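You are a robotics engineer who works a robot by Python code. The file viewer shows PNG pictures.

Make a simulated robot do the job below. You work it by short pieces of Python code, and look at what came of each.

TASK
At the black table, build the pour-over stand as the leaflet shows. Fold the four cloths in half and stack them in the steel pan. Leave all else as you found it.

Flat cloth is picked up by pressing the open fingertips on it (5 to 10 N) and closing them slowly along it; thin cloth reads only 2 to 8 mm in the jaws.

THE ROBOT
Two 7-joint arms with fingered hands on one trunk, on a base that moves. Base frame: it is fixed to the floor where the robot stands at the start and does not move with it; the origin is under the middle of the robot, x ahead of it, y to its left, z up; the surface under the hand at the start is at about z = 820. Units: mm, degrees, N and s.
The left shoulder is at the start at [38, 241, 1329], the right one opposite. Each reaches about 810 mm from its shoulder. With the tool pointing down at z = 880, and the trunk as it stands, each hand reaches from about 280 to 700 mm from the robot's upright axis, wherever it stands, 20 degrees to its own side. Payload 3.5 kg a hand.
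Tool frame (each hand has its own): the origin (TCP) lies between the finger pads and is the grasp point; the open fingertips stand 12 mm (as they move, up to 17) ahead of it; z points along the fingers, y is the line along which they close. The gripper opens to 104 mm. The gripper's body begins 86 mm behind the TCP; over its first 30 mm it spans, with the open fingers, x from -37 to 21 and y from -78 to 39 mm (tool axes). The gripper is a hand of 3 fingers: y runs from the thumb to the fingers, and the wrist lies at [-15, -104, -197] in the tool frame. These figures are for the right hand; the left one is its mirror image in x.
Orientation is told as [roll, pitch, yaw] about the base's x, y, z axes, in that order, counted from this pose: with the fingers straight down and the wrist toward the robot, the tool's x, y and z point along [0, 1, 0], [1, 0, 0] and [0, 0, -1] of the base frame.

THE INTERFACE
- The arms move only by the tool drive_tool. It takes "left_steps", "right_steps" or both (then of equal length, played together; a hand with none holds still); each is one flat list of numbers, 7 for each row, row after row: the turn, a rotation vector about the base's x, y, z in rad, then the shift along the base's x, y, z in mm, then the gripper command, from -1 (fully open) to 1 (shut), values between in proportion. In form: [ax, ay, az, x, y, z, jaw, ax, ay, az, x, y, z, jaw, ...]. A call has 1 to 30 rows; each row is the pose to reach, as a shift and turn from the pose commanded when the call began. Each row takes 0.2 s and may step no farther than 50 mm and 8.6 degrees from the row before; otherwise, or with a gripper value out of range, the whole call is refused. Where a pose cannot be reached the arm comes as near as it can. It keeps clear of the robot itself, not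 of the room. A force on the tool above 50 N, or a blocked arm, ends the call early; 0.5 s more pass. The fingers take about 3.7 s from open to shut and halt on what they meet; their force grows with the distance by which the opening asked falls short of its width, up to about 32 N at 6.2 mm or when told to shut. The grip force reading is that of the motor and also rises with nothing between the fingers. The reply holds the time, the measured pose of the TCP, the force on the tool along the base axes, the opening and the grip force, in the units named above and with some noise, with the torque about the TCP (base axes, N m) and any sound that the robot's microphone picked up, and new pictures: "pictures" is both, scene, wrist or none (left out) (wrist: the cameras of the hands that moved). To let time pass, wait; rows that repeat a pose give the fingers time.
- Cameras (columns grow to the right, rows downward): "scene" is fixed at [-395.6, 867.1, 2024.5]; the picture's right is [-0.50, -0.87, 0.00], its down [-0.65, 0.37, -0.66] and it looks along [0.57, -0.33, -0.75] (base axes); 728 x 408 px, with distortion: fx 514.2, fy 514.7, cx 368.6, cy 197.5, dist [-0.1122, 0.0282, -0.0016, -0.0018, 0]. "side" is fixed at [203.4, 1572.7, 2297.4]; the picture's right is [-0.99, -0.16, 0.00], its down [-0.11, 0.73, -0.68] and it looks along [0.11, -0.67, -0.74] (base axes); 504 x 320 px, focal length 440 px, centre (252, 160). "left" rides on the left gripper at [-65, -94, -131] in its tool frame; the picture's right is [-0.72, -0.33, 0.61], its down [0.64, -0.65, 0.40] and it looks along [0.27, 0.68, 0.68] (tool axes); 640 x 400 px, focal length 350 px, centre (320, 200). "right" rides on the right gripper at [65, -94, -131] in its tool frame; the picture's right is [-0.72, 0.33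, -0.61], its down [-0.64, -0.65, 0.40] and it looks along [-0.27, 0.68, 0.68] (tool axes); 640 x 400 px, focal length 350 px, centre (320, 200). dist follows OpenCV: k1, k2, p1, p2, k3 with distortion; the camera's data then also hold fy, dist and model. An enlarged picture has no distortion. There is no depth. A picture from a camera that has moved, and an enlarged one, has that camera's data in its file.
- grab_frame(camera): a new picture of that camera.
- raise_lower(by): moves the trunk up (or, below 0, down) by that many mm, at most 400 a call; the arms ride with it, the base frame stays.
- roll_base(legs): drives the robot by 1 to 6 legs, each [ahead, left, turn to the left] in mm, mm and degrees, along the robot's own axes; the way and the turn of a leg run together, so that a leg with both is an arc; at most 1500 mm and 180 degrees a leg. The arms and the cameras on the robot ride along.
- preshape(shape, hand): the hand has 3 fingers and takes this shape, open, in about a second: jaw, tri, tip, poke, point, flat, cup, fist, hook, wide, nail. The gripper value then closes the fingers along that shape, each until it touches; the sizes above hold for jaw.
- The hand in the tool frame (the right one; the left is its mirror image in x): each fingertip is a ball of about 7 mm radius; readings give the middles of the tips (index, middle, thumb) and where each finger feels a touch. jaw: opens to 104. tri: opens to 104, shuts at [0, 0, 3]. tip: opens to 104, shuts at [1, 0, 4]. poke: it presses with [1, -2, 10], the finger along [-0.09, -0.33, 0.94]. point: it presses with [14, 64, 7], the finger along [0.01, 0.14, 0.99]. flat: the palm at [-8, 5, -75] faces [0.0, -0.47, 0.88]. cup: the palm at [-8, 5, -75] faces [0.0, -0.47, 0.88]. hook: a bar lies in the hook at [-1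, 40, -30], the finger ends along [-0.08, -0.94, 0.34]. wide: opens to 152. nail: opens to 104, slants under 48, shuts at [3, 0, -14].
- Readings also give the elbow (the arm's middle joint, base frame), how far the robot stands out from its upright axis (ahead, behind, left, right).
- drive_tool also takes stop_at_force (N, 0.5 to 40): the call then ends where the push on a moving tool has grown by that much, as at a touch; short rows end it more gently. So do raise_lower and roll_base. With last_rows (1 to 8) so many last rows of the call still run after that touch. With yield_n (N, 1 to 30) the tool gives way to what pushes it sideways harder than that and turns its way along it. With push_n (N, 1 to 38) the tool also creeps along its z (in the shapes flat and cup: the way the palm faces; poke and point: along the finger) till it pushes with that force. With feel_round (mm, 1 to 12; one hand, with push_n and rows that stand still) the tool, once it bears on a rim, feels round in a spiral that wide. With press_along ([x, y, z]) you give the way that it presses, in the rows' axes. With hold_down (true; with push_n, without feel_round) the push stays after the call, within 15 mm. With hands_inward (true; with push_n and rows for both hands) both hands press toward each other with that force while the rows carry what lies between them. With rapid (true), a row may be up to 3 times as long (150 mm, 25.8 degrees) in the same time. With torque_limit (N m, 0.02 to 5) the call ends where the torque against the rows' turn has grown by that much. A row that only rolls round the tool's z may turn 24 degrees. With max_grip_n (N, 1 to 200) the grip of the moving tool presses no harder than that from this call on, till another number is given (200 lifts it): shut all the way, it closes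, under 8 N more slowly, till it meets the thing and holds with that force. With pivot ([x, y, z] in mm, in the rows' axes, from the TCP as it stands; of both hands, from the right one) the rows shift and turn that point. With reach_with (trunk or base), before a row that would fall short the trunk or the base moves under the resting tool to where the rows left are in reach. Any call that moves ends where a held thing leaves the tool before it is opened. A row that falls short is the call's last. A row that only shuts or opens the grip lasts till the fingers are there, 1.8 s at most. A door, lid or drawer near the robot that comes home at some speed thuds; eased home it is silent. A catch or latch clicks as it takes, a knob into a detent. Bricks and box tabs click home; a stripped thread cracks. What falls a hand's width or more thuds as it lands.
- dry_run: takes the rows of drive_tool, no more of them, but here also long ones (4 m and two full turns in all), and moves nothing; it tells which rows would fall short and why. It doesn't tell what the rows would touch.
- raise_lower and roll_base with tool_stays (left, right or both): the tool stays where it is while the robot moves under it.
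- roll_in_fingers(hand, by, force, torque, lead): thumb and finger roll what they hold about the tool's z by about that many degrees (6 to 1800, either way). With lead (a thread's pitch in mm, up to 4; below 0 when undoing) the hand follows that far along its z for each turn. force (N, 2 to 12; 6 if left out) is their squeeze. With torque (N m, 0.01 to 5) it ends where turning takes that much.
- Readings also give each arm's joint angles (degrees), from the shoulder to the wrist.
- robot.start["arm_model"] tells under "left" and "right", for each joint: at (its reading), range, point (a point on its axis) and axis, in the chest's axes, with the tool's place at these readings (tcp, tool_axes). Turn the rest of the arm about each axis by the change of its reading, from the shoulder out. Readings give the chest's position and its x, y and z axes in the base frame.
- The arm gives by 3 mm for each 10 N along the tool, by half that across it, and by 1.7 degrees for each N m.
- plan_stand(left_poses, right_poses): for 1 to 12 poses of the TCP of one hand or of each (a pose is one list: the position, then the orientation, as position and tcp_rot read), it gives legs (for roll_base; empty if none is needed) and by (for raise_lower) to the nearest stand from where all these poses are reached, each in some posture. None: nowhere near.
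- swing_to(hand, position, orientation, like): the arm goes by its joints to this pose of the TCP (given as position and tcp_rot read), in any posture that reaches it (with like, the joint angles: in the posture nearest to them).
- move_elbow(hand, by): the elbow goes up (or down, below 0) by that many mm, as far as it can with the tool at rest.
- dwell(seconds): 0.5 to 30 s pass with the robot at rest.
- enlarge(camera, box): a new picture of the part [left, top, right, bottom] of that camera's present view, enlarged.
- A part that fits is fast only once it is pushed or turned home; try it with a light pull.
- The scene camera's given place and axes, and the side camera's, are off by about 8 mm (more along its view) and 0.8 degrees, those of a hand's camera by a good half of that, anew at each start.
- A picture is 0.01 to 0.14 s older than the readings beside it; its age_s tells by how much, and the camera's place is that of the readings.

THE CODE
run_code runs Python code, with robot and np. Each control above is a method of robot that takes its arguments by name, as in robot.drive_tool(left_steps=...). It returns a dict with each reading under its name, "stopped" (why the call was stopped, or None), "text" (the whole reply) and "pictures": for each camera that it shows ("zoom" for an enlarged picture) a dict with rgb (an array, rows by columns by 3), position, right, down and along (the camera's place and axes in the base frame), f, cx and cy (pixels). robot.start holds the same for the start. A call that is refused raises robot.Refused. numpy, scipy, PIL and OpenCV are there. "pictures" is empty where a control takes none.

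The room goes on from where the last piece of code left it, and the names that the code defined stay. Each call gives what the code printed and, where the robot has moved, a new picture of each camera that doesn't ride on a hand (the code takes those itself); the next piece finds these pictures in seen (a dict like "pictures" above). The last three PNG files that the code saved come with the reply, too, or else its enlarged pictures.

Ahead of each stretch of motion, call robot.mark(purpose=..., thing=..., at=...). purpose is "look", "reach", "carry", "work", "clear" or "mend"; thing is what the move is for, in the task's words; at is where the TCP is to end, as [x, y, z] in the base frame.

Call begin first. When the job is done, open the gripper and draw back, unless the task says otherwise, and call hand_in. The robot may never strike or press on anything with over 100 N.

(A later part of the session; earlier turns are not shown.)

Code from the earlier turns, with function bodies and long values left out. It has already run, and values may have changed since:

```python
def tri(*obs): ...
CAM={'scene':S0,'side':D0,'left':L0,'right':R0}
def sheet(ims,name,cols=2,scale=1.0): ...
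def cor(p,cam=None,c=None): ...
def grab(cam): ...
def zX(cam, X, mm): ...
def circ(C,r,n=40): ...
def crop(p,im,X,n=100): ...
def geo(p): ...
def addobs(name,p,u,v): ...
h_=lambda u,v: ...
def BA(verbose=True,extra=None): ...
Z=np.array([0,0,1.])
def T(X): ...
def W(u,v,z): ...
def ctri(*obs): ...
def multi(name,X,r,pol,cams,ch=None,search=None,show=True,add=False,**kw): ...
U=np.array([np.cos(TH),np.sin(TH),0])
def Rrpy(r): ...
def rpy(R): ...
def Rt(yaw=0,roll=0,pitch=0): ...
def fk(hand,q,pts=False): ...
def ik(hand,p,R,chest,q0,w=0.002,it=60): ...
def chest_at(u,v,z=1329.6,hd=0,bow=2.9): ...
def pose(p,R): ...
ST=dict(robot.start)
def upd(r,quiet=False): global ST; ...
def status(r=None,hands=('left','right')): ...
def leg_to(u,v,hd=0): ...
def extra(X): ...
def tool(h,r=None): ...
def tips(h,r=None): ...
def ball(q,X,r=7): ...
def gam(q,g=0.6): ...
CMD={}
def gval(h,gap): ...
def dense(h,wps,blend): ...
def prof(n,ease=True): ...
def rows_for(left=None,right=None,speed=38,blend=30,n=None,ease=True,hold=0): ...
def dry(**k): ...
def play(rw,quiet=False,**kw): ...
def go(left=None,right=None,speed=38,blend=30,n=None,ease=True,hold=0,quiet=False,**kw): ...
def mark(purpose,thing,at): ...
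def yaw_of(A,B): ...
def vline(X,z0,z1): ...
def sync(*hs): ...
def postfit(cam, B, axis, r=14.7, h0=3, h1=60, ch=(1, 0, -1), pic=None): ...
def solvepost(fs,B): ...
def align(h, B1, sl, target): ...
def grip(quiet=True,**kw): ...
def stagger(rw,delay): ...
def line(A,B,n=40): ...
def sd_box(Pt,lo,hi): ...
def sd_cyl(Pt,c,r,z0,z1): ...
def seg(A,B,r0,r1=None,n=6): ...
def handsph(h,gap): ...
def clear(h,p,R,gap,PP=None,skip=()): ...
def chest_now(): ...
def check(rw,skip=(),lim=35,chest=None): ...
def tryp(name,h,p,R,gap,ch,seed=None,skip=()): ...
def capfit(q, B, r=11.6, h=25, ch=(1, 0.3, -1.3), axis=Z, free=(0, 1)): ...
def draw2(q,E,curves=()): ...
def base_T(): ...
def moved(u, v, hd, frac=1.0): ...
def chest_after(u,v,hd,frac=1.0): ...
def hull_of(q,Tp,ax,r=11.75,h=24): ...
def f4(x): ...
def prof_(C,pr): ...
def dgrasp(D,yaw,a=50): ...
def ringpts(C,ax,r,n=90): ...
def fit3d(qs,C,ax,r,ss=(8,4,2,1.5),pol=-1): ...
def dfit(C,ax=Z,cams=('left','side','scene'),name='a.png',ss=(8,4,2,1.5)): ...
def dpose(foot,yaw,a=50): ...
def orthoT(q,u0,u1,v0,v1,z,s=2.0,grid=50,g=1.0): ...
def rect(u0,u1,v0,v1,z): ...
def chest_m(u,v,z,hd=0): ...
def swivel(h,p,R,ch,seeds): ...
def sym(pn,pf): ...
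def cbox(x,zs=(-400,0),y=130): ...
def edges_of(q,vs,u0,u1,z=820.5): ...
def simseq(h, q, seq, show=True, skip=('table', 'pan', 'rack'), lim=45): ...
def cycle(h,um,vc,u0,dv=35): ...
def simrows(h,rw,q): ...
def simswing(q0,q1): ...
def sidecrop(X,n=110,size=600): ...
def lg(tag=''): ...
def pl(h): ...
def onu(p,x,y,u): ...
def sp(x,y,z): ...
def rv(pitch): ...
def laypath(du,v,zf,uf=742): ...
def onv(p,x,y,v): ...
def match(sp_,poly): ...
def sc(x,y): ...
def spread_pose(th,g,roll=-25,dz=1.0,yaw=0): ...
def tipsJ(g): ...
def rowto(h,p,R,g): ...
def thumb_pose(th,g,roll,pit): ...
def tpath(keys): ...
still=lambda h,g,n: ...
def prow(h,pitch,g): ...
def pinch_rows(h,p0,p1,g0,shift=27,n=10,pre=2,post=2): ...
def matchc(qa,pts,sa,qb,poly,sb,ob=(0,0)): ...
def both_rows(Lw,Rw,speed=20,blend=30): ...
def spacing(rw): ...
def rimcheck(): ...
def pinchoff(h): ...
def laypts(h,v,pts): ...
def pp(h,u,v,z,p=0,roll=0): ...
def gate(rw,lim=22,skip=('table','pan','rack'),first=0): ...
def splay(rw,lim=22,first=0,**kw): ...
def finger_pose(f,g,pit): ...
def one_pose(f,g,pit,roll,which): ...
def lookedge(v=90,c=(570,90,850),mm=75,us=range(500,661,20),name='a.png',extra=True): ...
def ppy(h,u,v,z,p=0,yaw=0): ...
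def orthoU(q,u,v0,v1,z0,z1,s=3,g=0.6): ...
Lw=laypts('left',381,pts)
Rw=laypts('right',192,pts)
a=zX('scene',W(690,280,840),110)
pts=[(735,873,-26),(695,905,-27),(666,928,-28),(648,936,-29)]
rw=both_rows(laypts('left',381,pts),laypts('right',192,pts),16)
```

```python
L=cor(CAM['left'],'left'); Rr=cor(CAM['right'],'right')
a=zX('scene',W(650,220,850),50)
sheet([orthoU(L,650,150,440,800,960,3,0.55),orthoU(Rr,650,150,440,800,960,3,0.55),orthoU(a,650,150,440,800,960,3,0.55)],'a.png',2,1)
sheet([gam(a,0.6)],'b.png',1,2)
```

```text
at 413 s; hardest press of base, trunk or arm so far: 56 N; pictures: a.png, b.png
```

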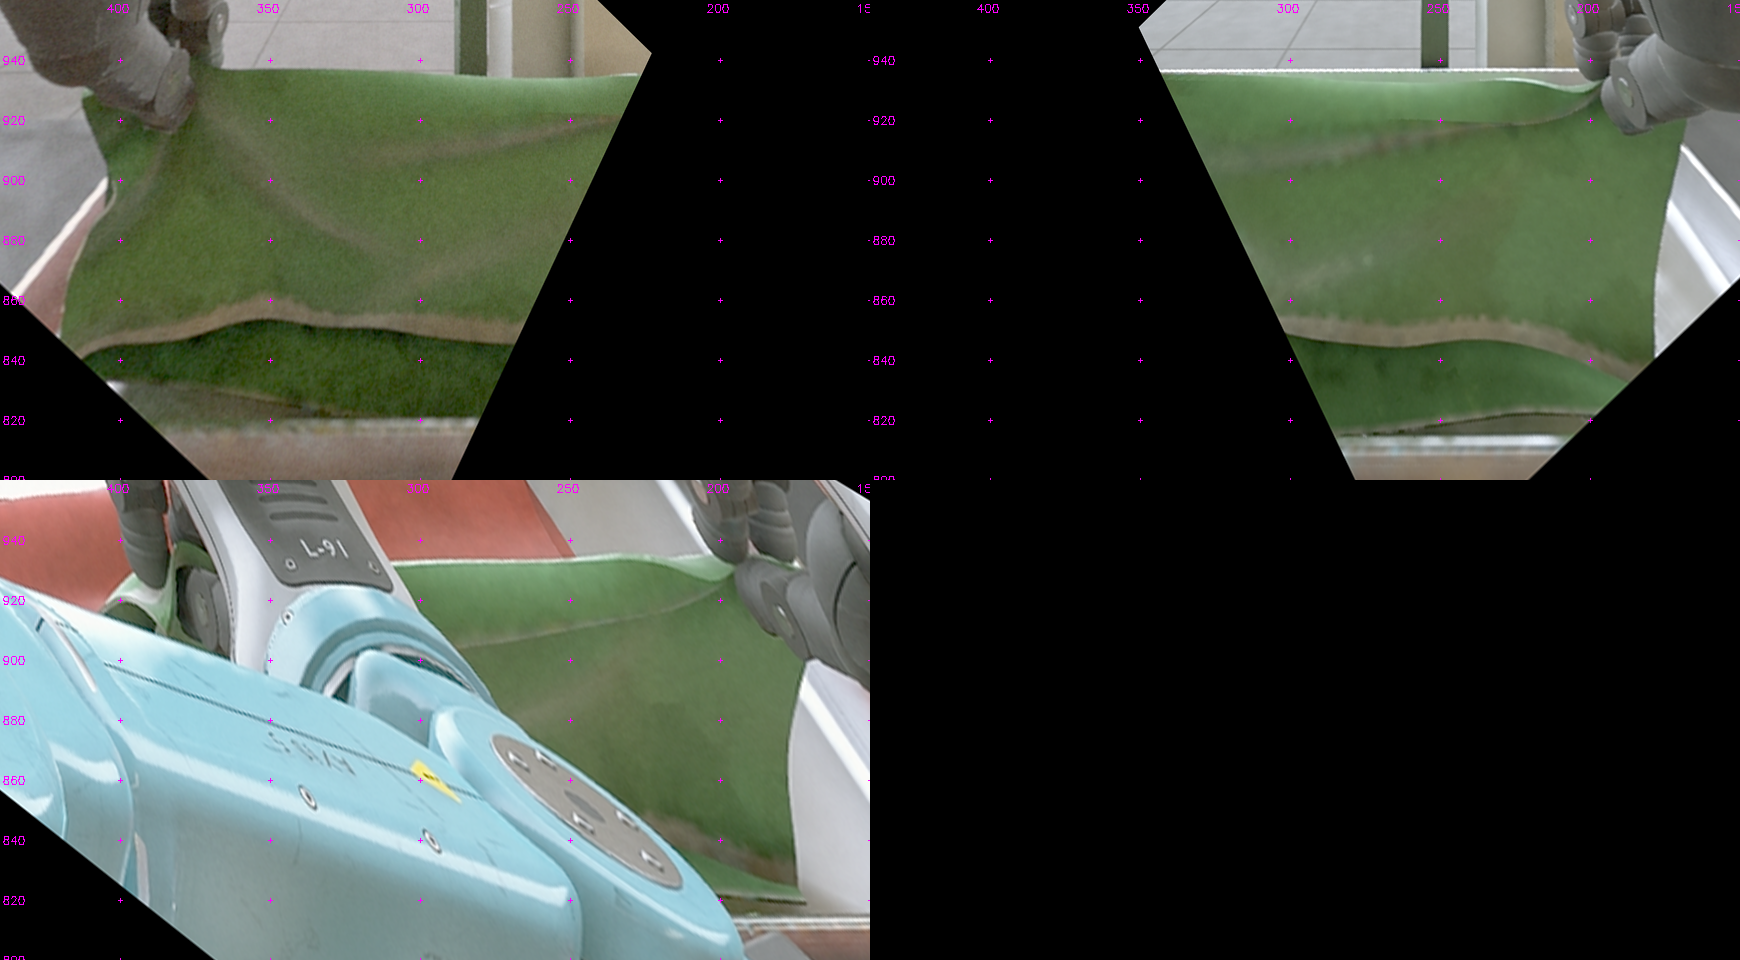

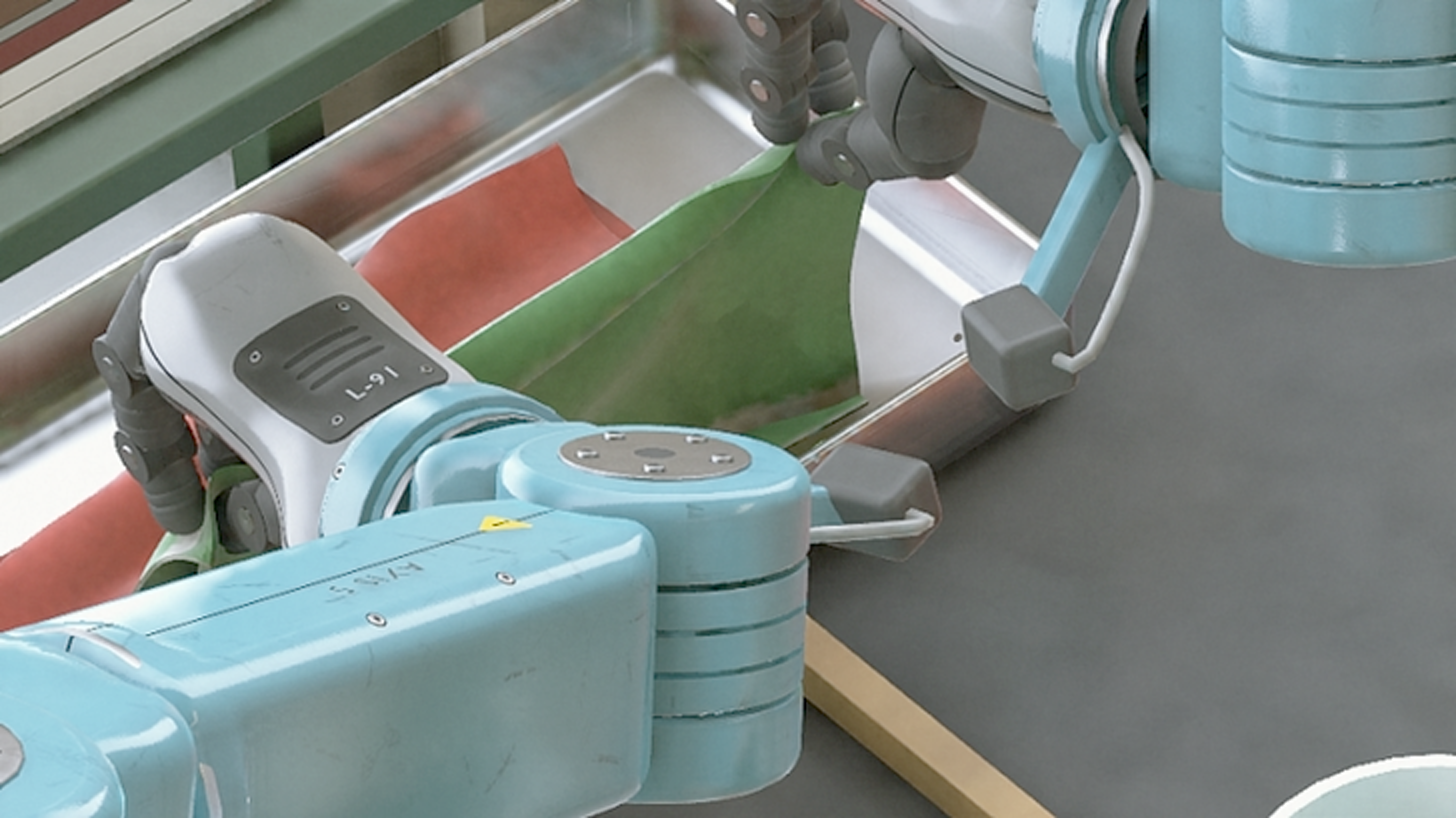

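```python
pts=[(647,948,-30)]
rw=both_rows(laypts('left',381,pts),laypts('right',192,pts),8,blend=4)
splay(rw,lim=18)
for c in ('left','right','scene'): grab(c)
L=cor(CAM['left'],'left'); Rr=cor(CAM['right'],'right')
a=zX('scene',W(650,220,850),50)
sheet([orthoU(L,650,150,440,800,960,3,0.55),orthoU(Rr,650,150,440,800,960,3,0.55),orthoU(a,650,150,440,800,960,3,0.55)],'a.png',2,1)
sheet([gam(a,0.6)],'b.png',1,1.6)
```

```text
gate left 2 rows {'shelf': 24, 'leaflet': 48} elbow [ 392.  633. 1205.]
gate right 2 rows {'shelf': 44} elbow [ 303.  -49. 1066.]
t=414.2 stopped: None base [-12.5, 321.2, 11.0] chest [19.4, 325.4, 1256.8]
  left T [646.8 381.4 952.3] rpy [  0.1 -29.9  -0.1] F [-0.2 -1.3  1.7] gap 0.0 gf 22.1 elb [ 392.5  632.3 1207. ] q [  88.   20. -117.   96.    6.  -72.  113.]
  right T [658.1 192.  955.1] rpy [  0.  -29.8   0.1] F [-1.2 -1.2  0.6] gap 0.0 gf 22.0 elb [ 304.4  -48.6 1066. ] q [ 49.  29. -64.  99.  -9. -64.  71.]
  ! left joints allow a turn about the tool's z of: [360.0, -130.0] | right joints allow a turn about the tool's z of: [160.0, -70.0] | hardest press of base, trunk or arm so far: 56 N | stops so far: 1
at 414 s; hardest press of base, trunk or arm so far: 56 N; pictures: scene, side, a.png, b.png
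```

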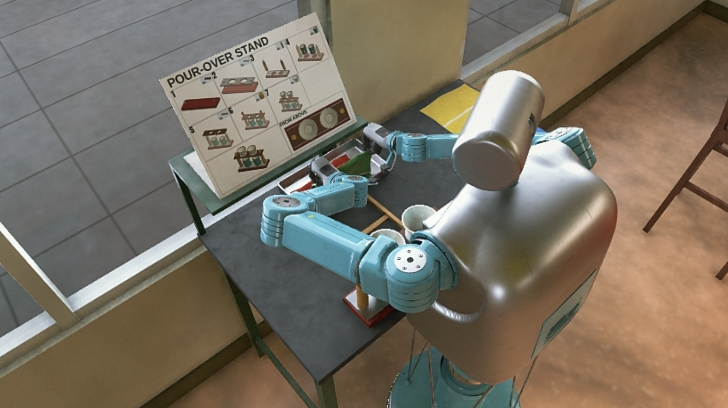

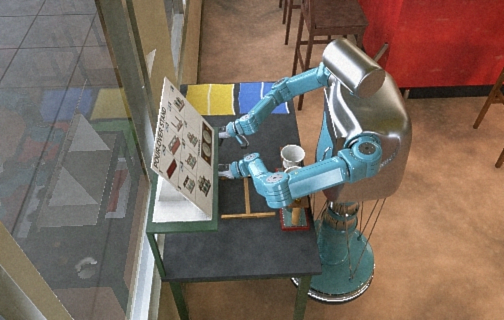

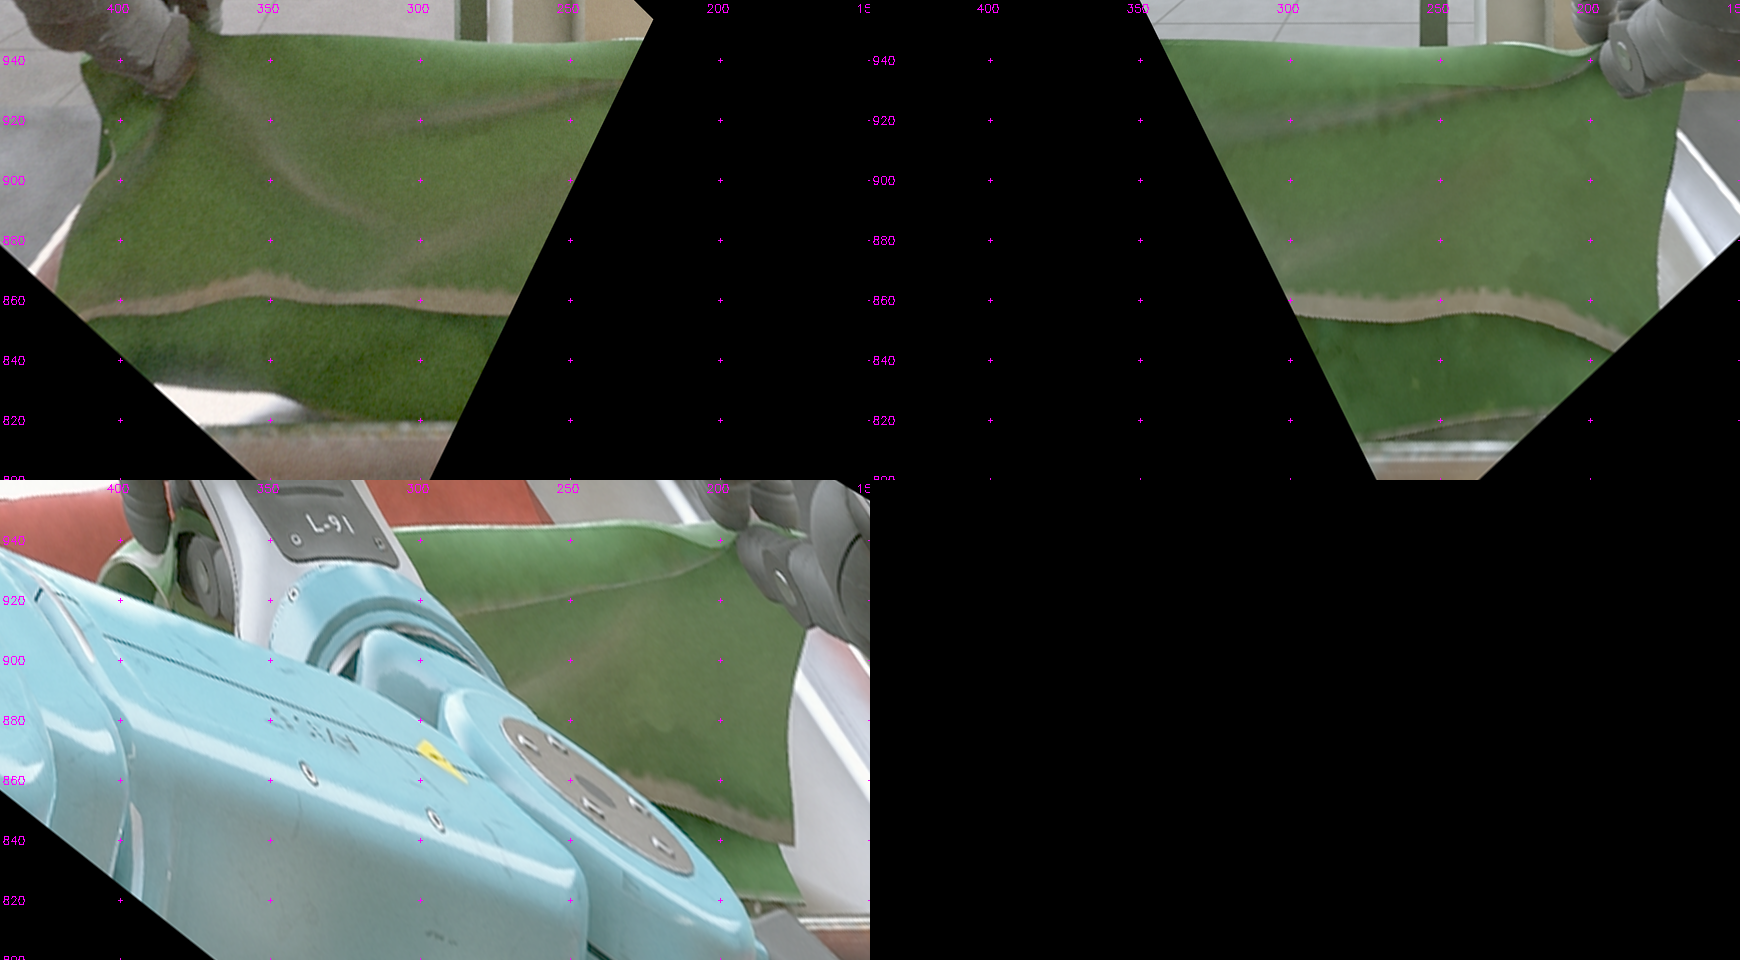

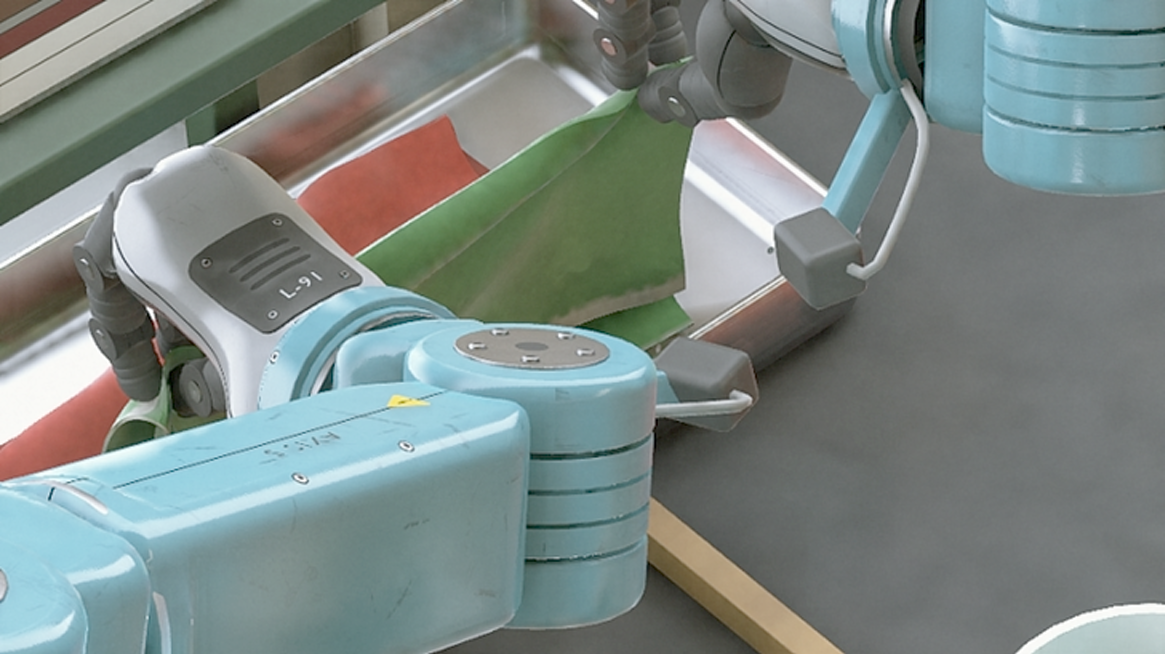

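```python
mark('mend','green cloth',W(733,381,851))
pts=[(635,941,-29),(636,929,-28),(655,919,-28),(690,895,-27),(718,868,-26),(732,852,-25)]
rw=both_rows(laypts('left',381,pts),laypts('right',192,pts),11,blend=10)
splay(rw,lim=18)
for c in ('left','right','scene'): grab(c)
a=zX('scene',W(690,280,840),110)
sheet([orthoT(a,600,810,110,450,830,3.5,g=0.8)],'a.png',1,1)
sheet([gam(CAM['left'],0.7),gam(CAM['right'],0.7),gam(a,0.8)],'b.png',2,1.2)
```

```text
gate left 16 rows {'shelf': 27} elbow [ 386.  558. 1147.]
gate right 16 rows {'shelf': 46, 'shelfpost': 45} elbow [ 338.   32. 1070.]
t=418.1 stopped: None base [-12.5, 321.2, 11.0] chest [19.2, 325.2, 1257.7]
  left T [732.1 381.1 857. ] rpy [  0.2 -25.3  -0.2] F [-0.4 -1.   2.7] gap 0.0 gf 22.2 elb [ 385.7  557.2 1146. ] q [  76.    5. -117.   52.    8.  -44.  111.]
  right T [743.6 191.2 858.2] rpy [  0.2 -25.2   0. ] F [-0.8 -1.2  0.4] gap 0.0 gf 21.9 elb [ 336.9   32.6 1070. ] q [ 54.  13. -65.  54. -10. -38.  73.]
  ! left joints allow a turn about the tool's z of: [70.0, -40.0] | right joints allow a turn about the tool's z of: [50.0, -40.0] | hardest press of base, trunk or arm so far: 56 N | stops so far: 1
at 418 s; hardest press of base, trunk or arm so far: 56 N; pictures: scene, side, a.png, b.png
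```

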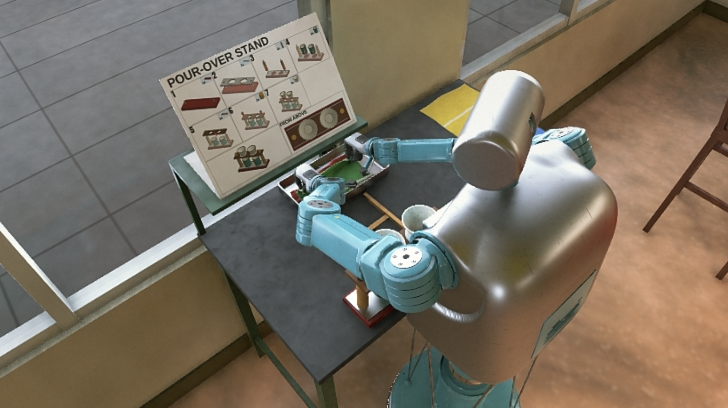

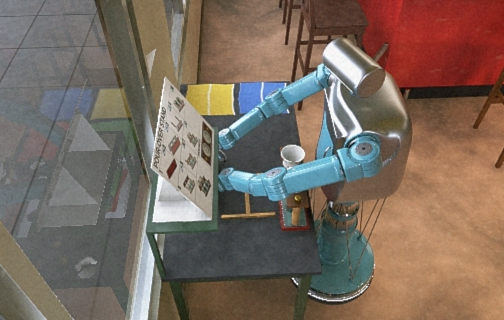

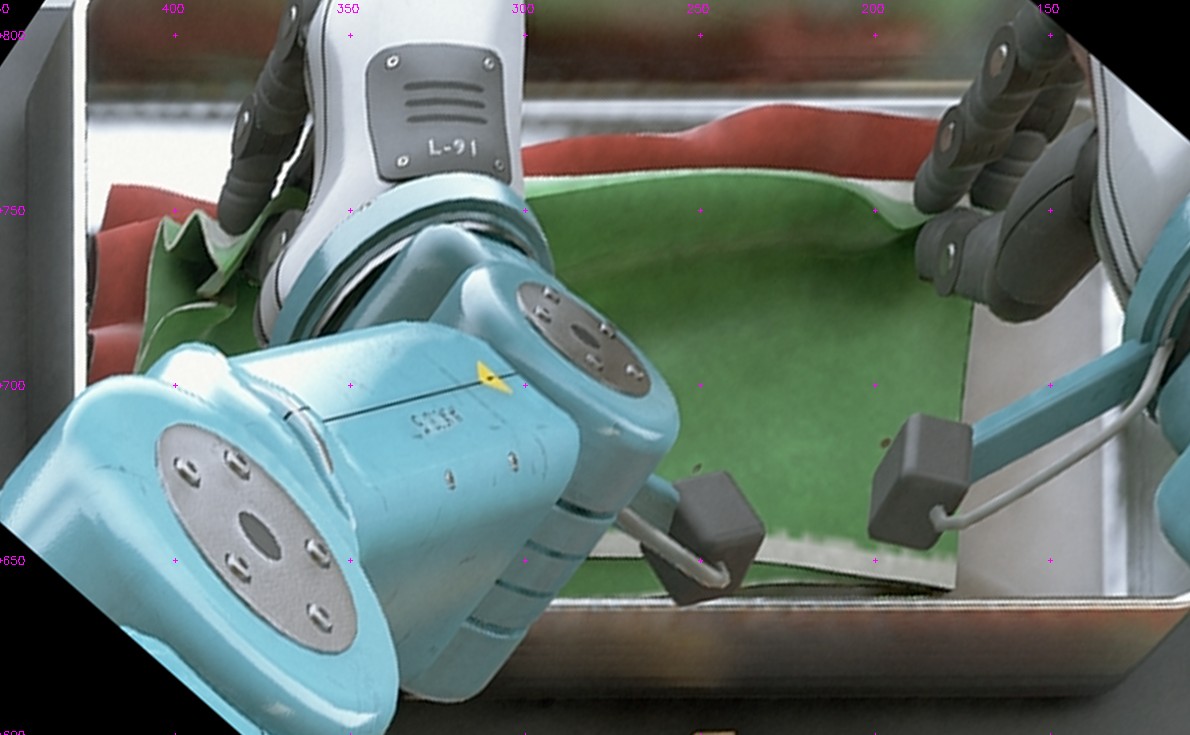

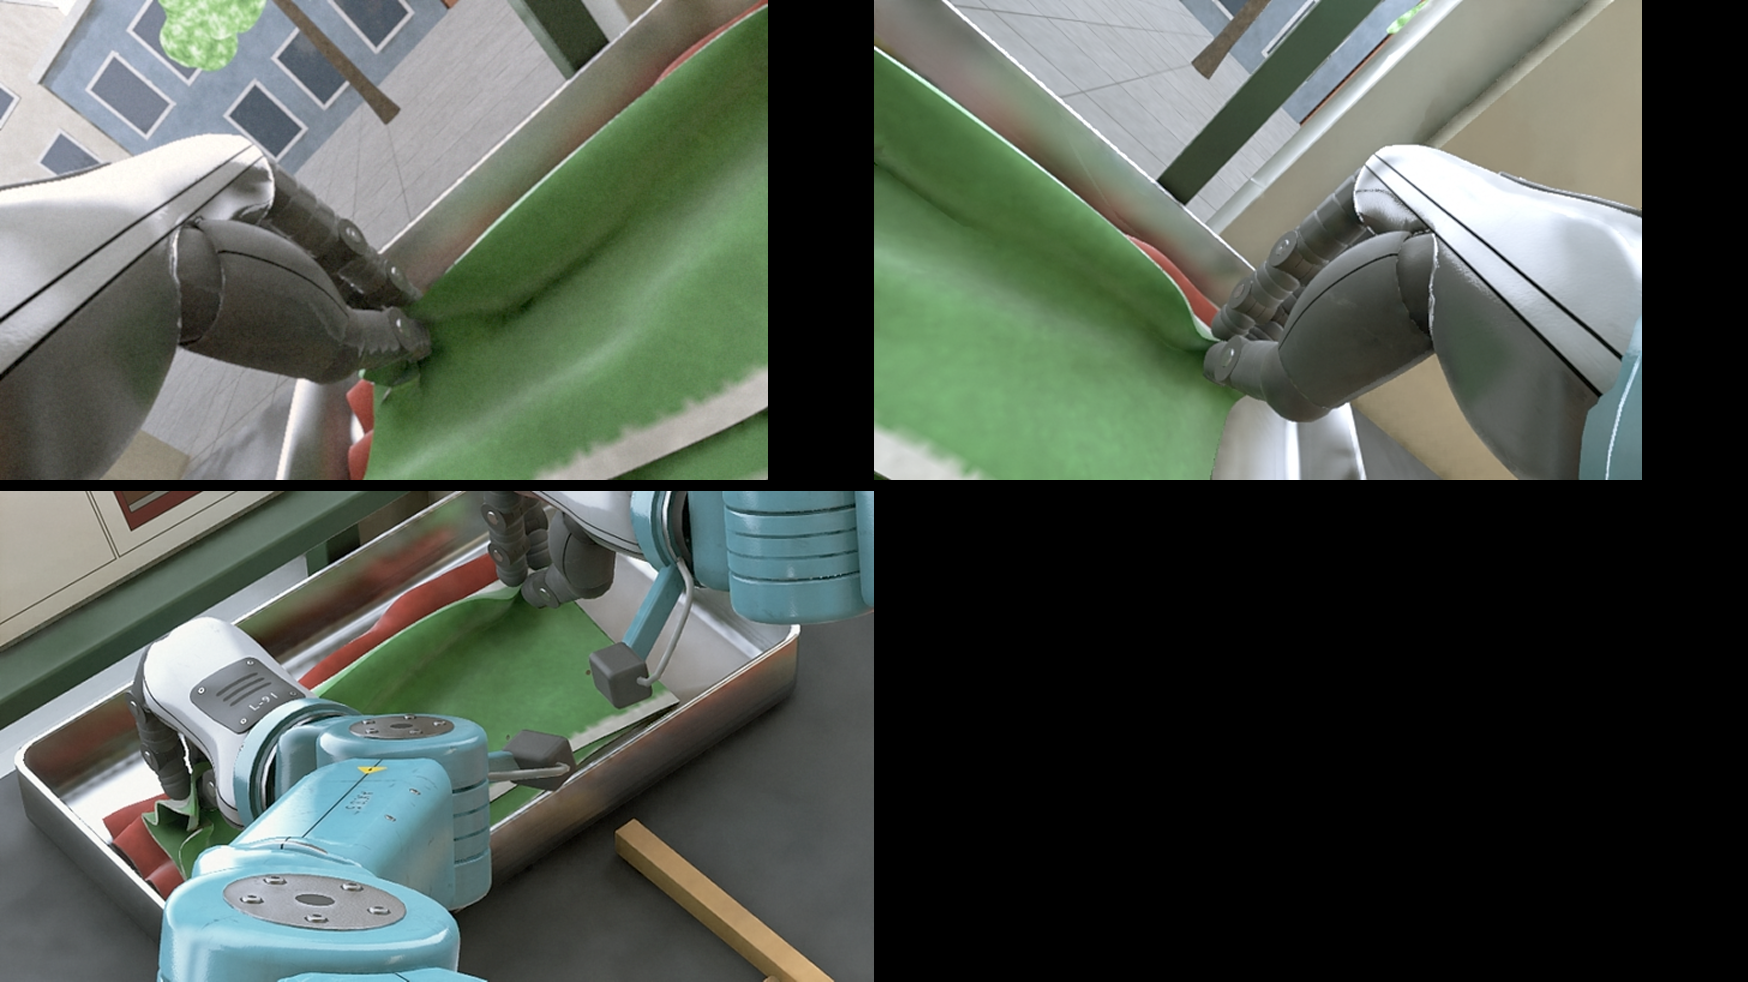

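```python
mark('clear','green cloth',W(750,381,862))
pL=CMD['left'][0]; pR=CMD['right'][0]; R_=Rt(0,0,-25)
rowsL=[rowto('left',pL+U*2-Z*4,R_,0)]+[rowto('left',pL+U*(2+2*i)-Z*5,R_,20) for i in range(1,5)]+[rowto('left',pL+U*(10+3*i)-Z*(5-i*i*0.8),R_,20) for i in range(1,5)]
rowsR=[rowto('right',pR+U*2-Z*4,R_,0)]+[rowto('right',pR+U*(2-0.5*i)-Z*5,R_,20) for i in range(1,5)]+[rowto('right',pR+U*(0+2.5*i)-Z*(5-i*i*0.8),R_,20) for i in range(1,5)]
splay({'left':np.array(rowsL),'right':np.array(rowsR)},lim=15)
pl('left'); pl('right')
for c in ('left','right','scene'): grab(c)
a=zX('scene',W(690,280,840),110)
sheet([gam(CAM['left'],0.7),gam(CAM['right'],0.7),gam(a,0.8)],'b.png',2,1.2)
```

```text
gate left 9 rows {'shelf': 38, 'wall': 42} elbow [ 385.  539. 1146.]
gate right 9 rows {'wall': 43, 'shelfpost': 33} elbow [ 344.   39. 1077.]
t=420.3 stopped: None base [-12.5, 321.2, 11.0] chest [19.2, 325.2, 1257.7]
  left T [754.4 381.6 864.7] rpy [ -0.2 -25.    0. ] F [-0.2 -1.2  1.8] gap 19.1 gf 0.1 elb [ 384.3  540.2 1144. ] q [  76.    2. -116.   43.   11.  -37.  107.]
  right T [753.3 192.1 866. ] rpy [  0.2 -25.2   0. ] F [-1.3 -0.8  0.6] gap 19.1 gf 0.1 elb [ 343.4   39.5 1076. ] q [ 56.  12. -64.  52.  -9. -36.  72.]
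  ! left joints allow a turn about the tool's z of: [50.0, -30.0] | right joints allow a turn about the tool's z of: [40.0, -40.0] | hardest press of base, trunk or arm so far: 56 N | stops so far: 1
left gap 19.1 gf 0.1 tips [[-5.7, 16.9, 4.7], [11.5, 16.9, 4.6], [0.7, -18.9, 3.1]] world [[771.6871218436471, 375.8602945047567, 867.6006605215592], [771.6702339391218, 393.0605387816123, 867.6368767496867], [738.5745593319401, 382.265840556031, 853.9007633068609]] F [-0.2 -1.2  1.8] tq [149.  184.4 120. ]
right gap 19.1 gf 0.1 tips [[6.2, 17.2, 3.9], [-11.9, 17.7, 4.4], [0.3, -17.9, 2.6]] world [[770.561181263525, 198.32225931123048, 869.8141821112679], [771.2533842108128, 180.22411490833204, 869.5174932985303], [738.2570108729356, 192.4177574092097, 856.0269622078646]] F [-1.3 -0.8  0.6] tq [ 80.4 -56.9  60. ]
at 420 s; hardest press of base, trunk or arm so far: 56 N; pictures: scene, side, b.png
```

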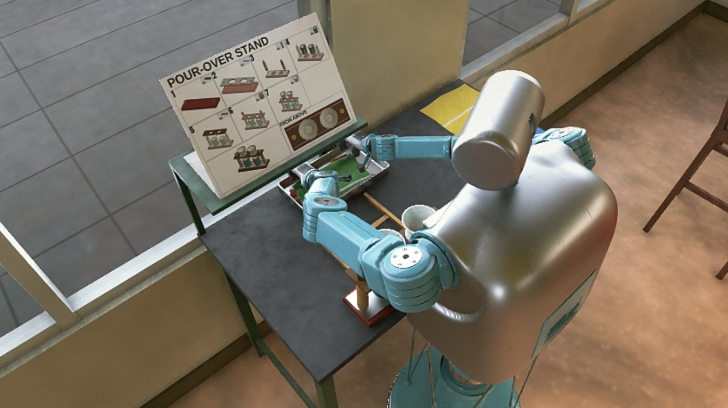

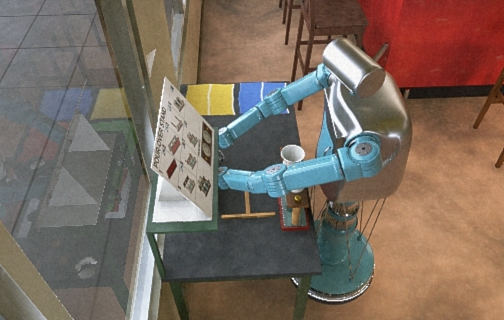

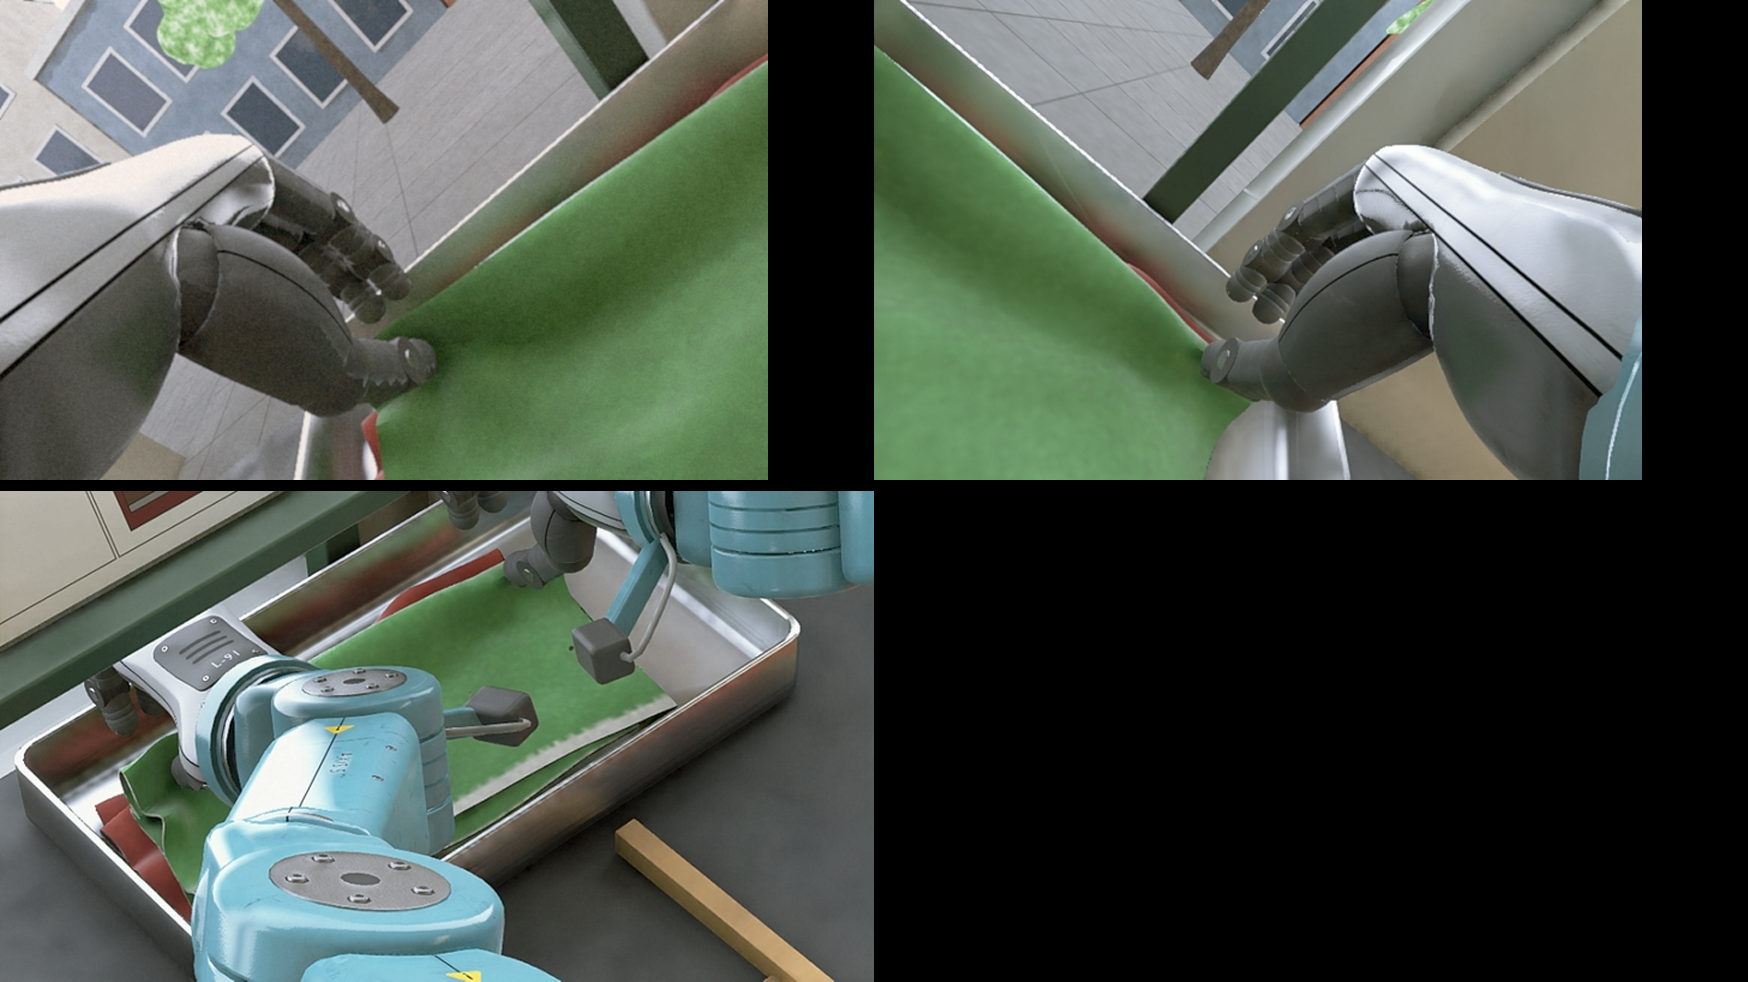

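```python
mark('clear','green cloth',W(558,384,974))
bk=[(748,886,-27),(715,905,-30),(660,930,-31),(600,950,-27),(558,972,-20)]
Lw=[(W(u,384,z),Rt(0,0,p),20) for u,z,p in bk]; Rw=[(W(u,194,z),Rt(0,0,p),20) for u,z,p in bk]
splay(both_rows(Lw,Rw,26,blend=20),lim=20)
for c in ('left','right','scene','side'): grab(c)
a=zX('scene',W(700,290,840),110)
sheet([orthoT(a,600,810,110,450,832,3.5,g=0.8)],'a.png',1,1)
sheet([gam(CAM['left'],0.7),gam(CAM['right'],0.7),gam(a,0.8)],'b.png',2,1.2)
```

```text
gate left 11 rows {'shelf': 29, 'wall': 46, 'dripL': 34} elbow [ 386.  660. 1224.]
gate right 11 rows {'shelf': 47, 'wall': 46, 'shelfpost': 33} elbow [ 283.  -71. 1062.]
t=423.5 stopped: None base [-12.5, 321.2, 11.0] chest [19.2, 325.3, 1257.8]
  left T [557.9 384.3 971.3] rpy [ -0.2 -20.1  -0.2] F [ 0.2 -1.1  1.6] gap 19.4 gf 0.1 elb [ 386.6  659.  1228. ] q [  92.   25. -114.  116.   18.  -82.  111.]
  right T [558.8 195.2 972.7] rpy [ -0.2 -20.1   0.3] F [-1.3 -1.3 -0.2] gap 19.1 gf 0.1 elb [ 284.6  -71.1 1064. ] q [ 46.  34. -62. 121.   0. -84.  66.]
  ! left joints allow a turn about the tool's z of: [360.0, -90.0] | right joints allow a turn about the tool's z of: [70.0, -250.0] | hardest press of base, trunk or arm so far: 56 N | stops so far: 1
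at 424 s; hardest press of base, trunk or arm so far: 56 N; pictures: scene, side, a.png, b.png
```

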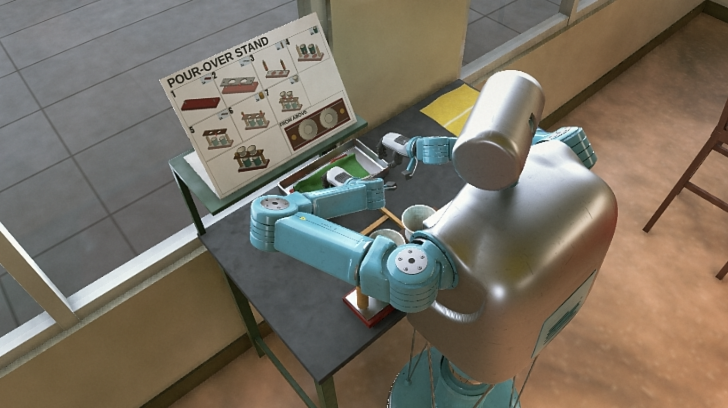

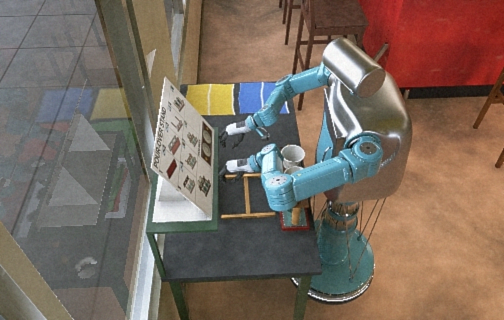

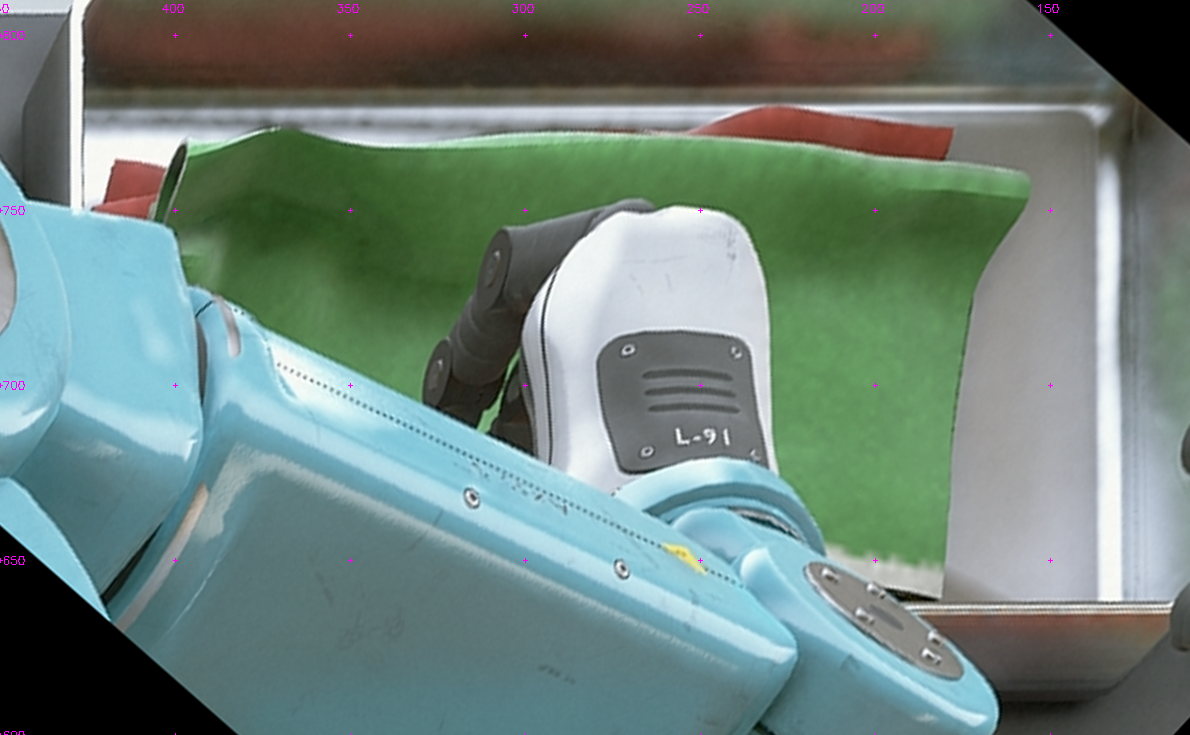

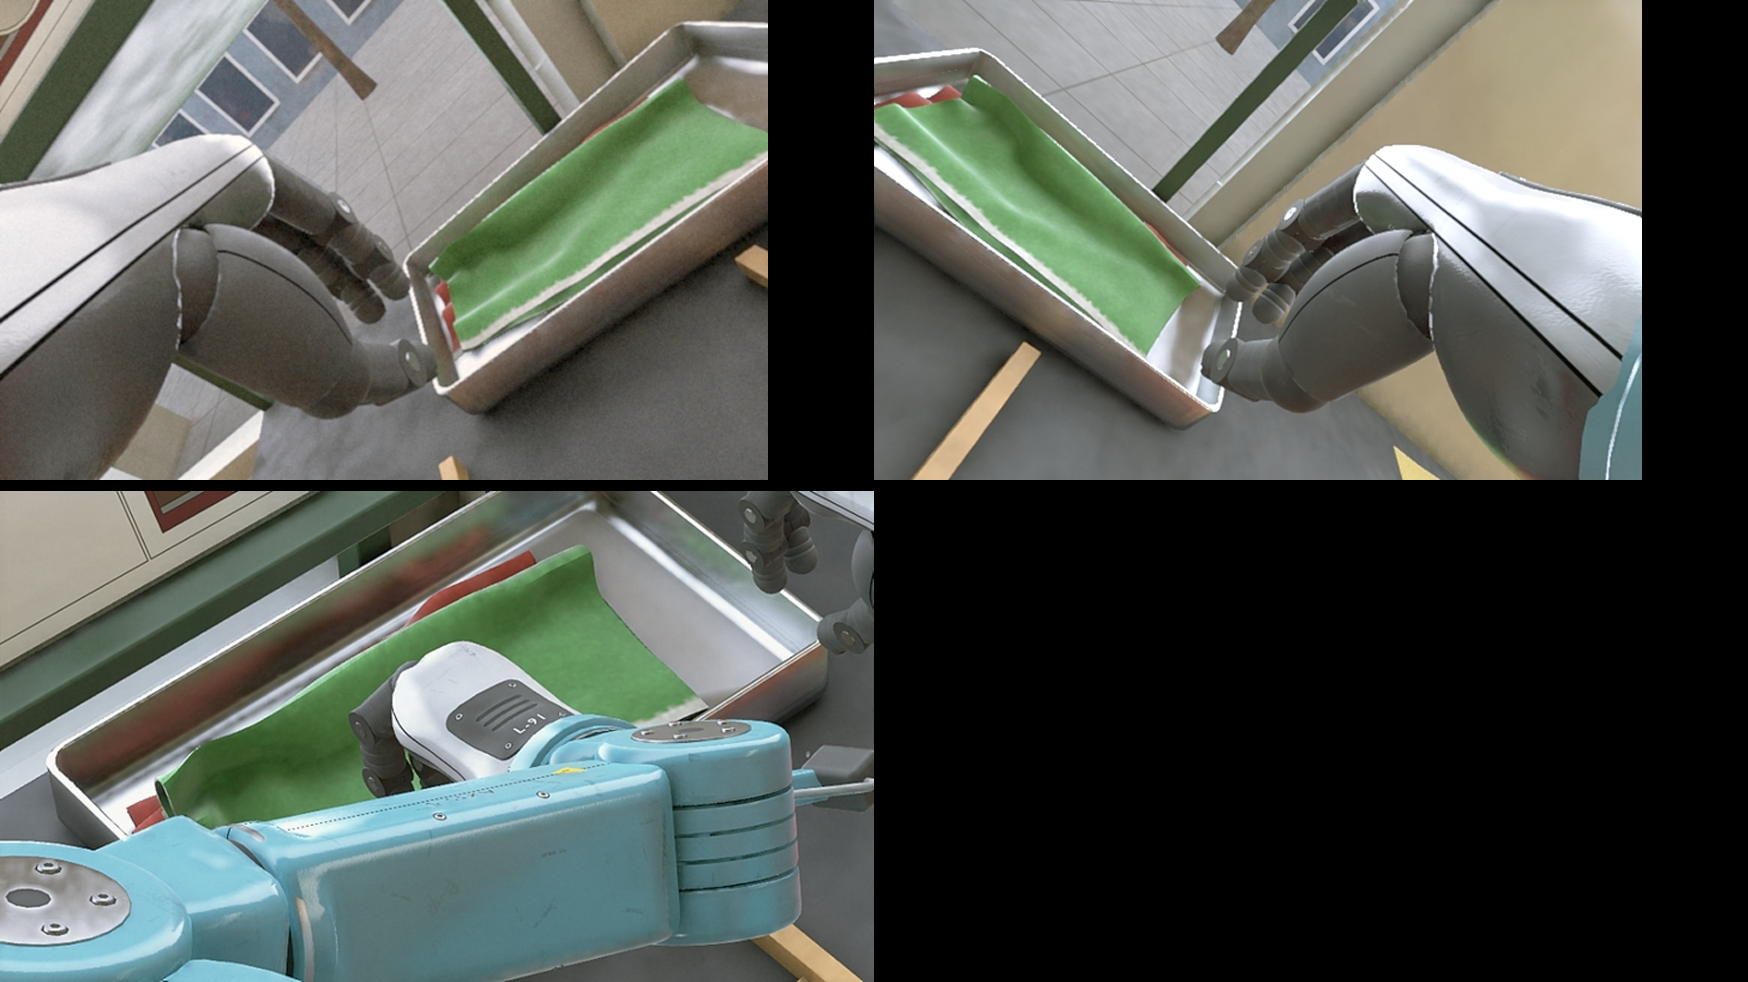

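```python
L=cor(CAM['left'],'left'); Rr=cor(CAM['right'],'right')
print('right crest',[np.round(x,1) if i else T(x).round() for i,x in enumerate(tri((a,588/1.2,(548-491)/1.2),(L,683/1.2,79/1.2),(Rr,(1199-874)/1.2,283/1.2)))])
print('left crest',[np.round(x,1) if i else T(x).round() for i,x in enumerate(tri((a,157/1.2,(782-491)/1.2),(L,430/1.2,267/1.2),(Rr,(975-874)/1.2,76/1.2)))])
u0,v0,_=base_T()
for h in ('left','right'):
    p=T(CMD[h][0]); rel=p-[u0,v0,0]; seq=[]
    for t in np.linspace(0,1,6):
        b_=np.array([u0,v0])+(np.array([-110,-275])-[u0,v0])*t
        seq.append(('%.1f'%t,b_,rel+[*b_,0],(0,0,-20)))
    simseq(h,np.array(ST[h+'_joint angles']),seq,skip=('table','rack'),lim=60)
```

```text
right crest [array([741., 167., 849.]), array([1.1, 0.8, 1.5])]
left crest [array([743., 411., 862.]), array([0.2, 0.9, 0.9])]
  left 0.0 err 0 elb [ 388.  658. 1229.] q [  92.   24. -114.  116.   18.  -83.  111.] {'shelf': 34, 'dripR': 56, 'dripL': 46}
  left 0.2 err 0 elb [ 356.  539. 1229.] q [  92.   24. -114.  116.   18.  -83.  111.] {'shelf': 38, 'dripR': 33, 'dripL': 47}
  left 0.4 err 0 elb [ 323.  421. 1229.] q [  92.   24. -114.  116.   18.  -83.  111.] {'dripR': 36}
  left 0.6 err 0 elb [ 291.  302. 1229.] q [  92.   24. -114.  116.   18.  -83.  111.] {}
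  left 0.8 err 0 elb [ 259.  184. 1229.] q [  92.   24. -114.  116.   18.  -83.  111.] {}
  left 1.0 err 0 elb [ 227.   65. 1229.] q [  92.   24. -114.  116.   18.  -83.  111.] {}
  right 0.0 err 0 elb [ 283.  -73. 1065.] q [ 45.  34. -62. 121.   0. -83.  67.] {'shelf': 51}
  right 0.2 err 0 elb [ 251. -191. 1065.] q [ 45.  34. -62. 121.   0. -83.  67.] {}
  right 0.4 err 0 elb [ 219. -309. 1065.] q [ 45.  34. -62. 121.   0. -83.  67.] {}
  right 0.6 err 0 elb [ 187. -428. 1065.] q [ 45.  34. -62. 121.   0. -83.  67.] {}
  right 0.8 err 0 elb [ 155. -546. 1065.] q [ 45.  34. -62. 121.   0. -83.  67.] {}
  right 1.0 err 0 elb [ 123. -665. 1065.] q [ 45.  34. -62. 121.   0. -83.  67.] {}
at 424 s; hardest press of base, trunk or arm so far: 56 N; pictures: none, as the robot has not moved
```

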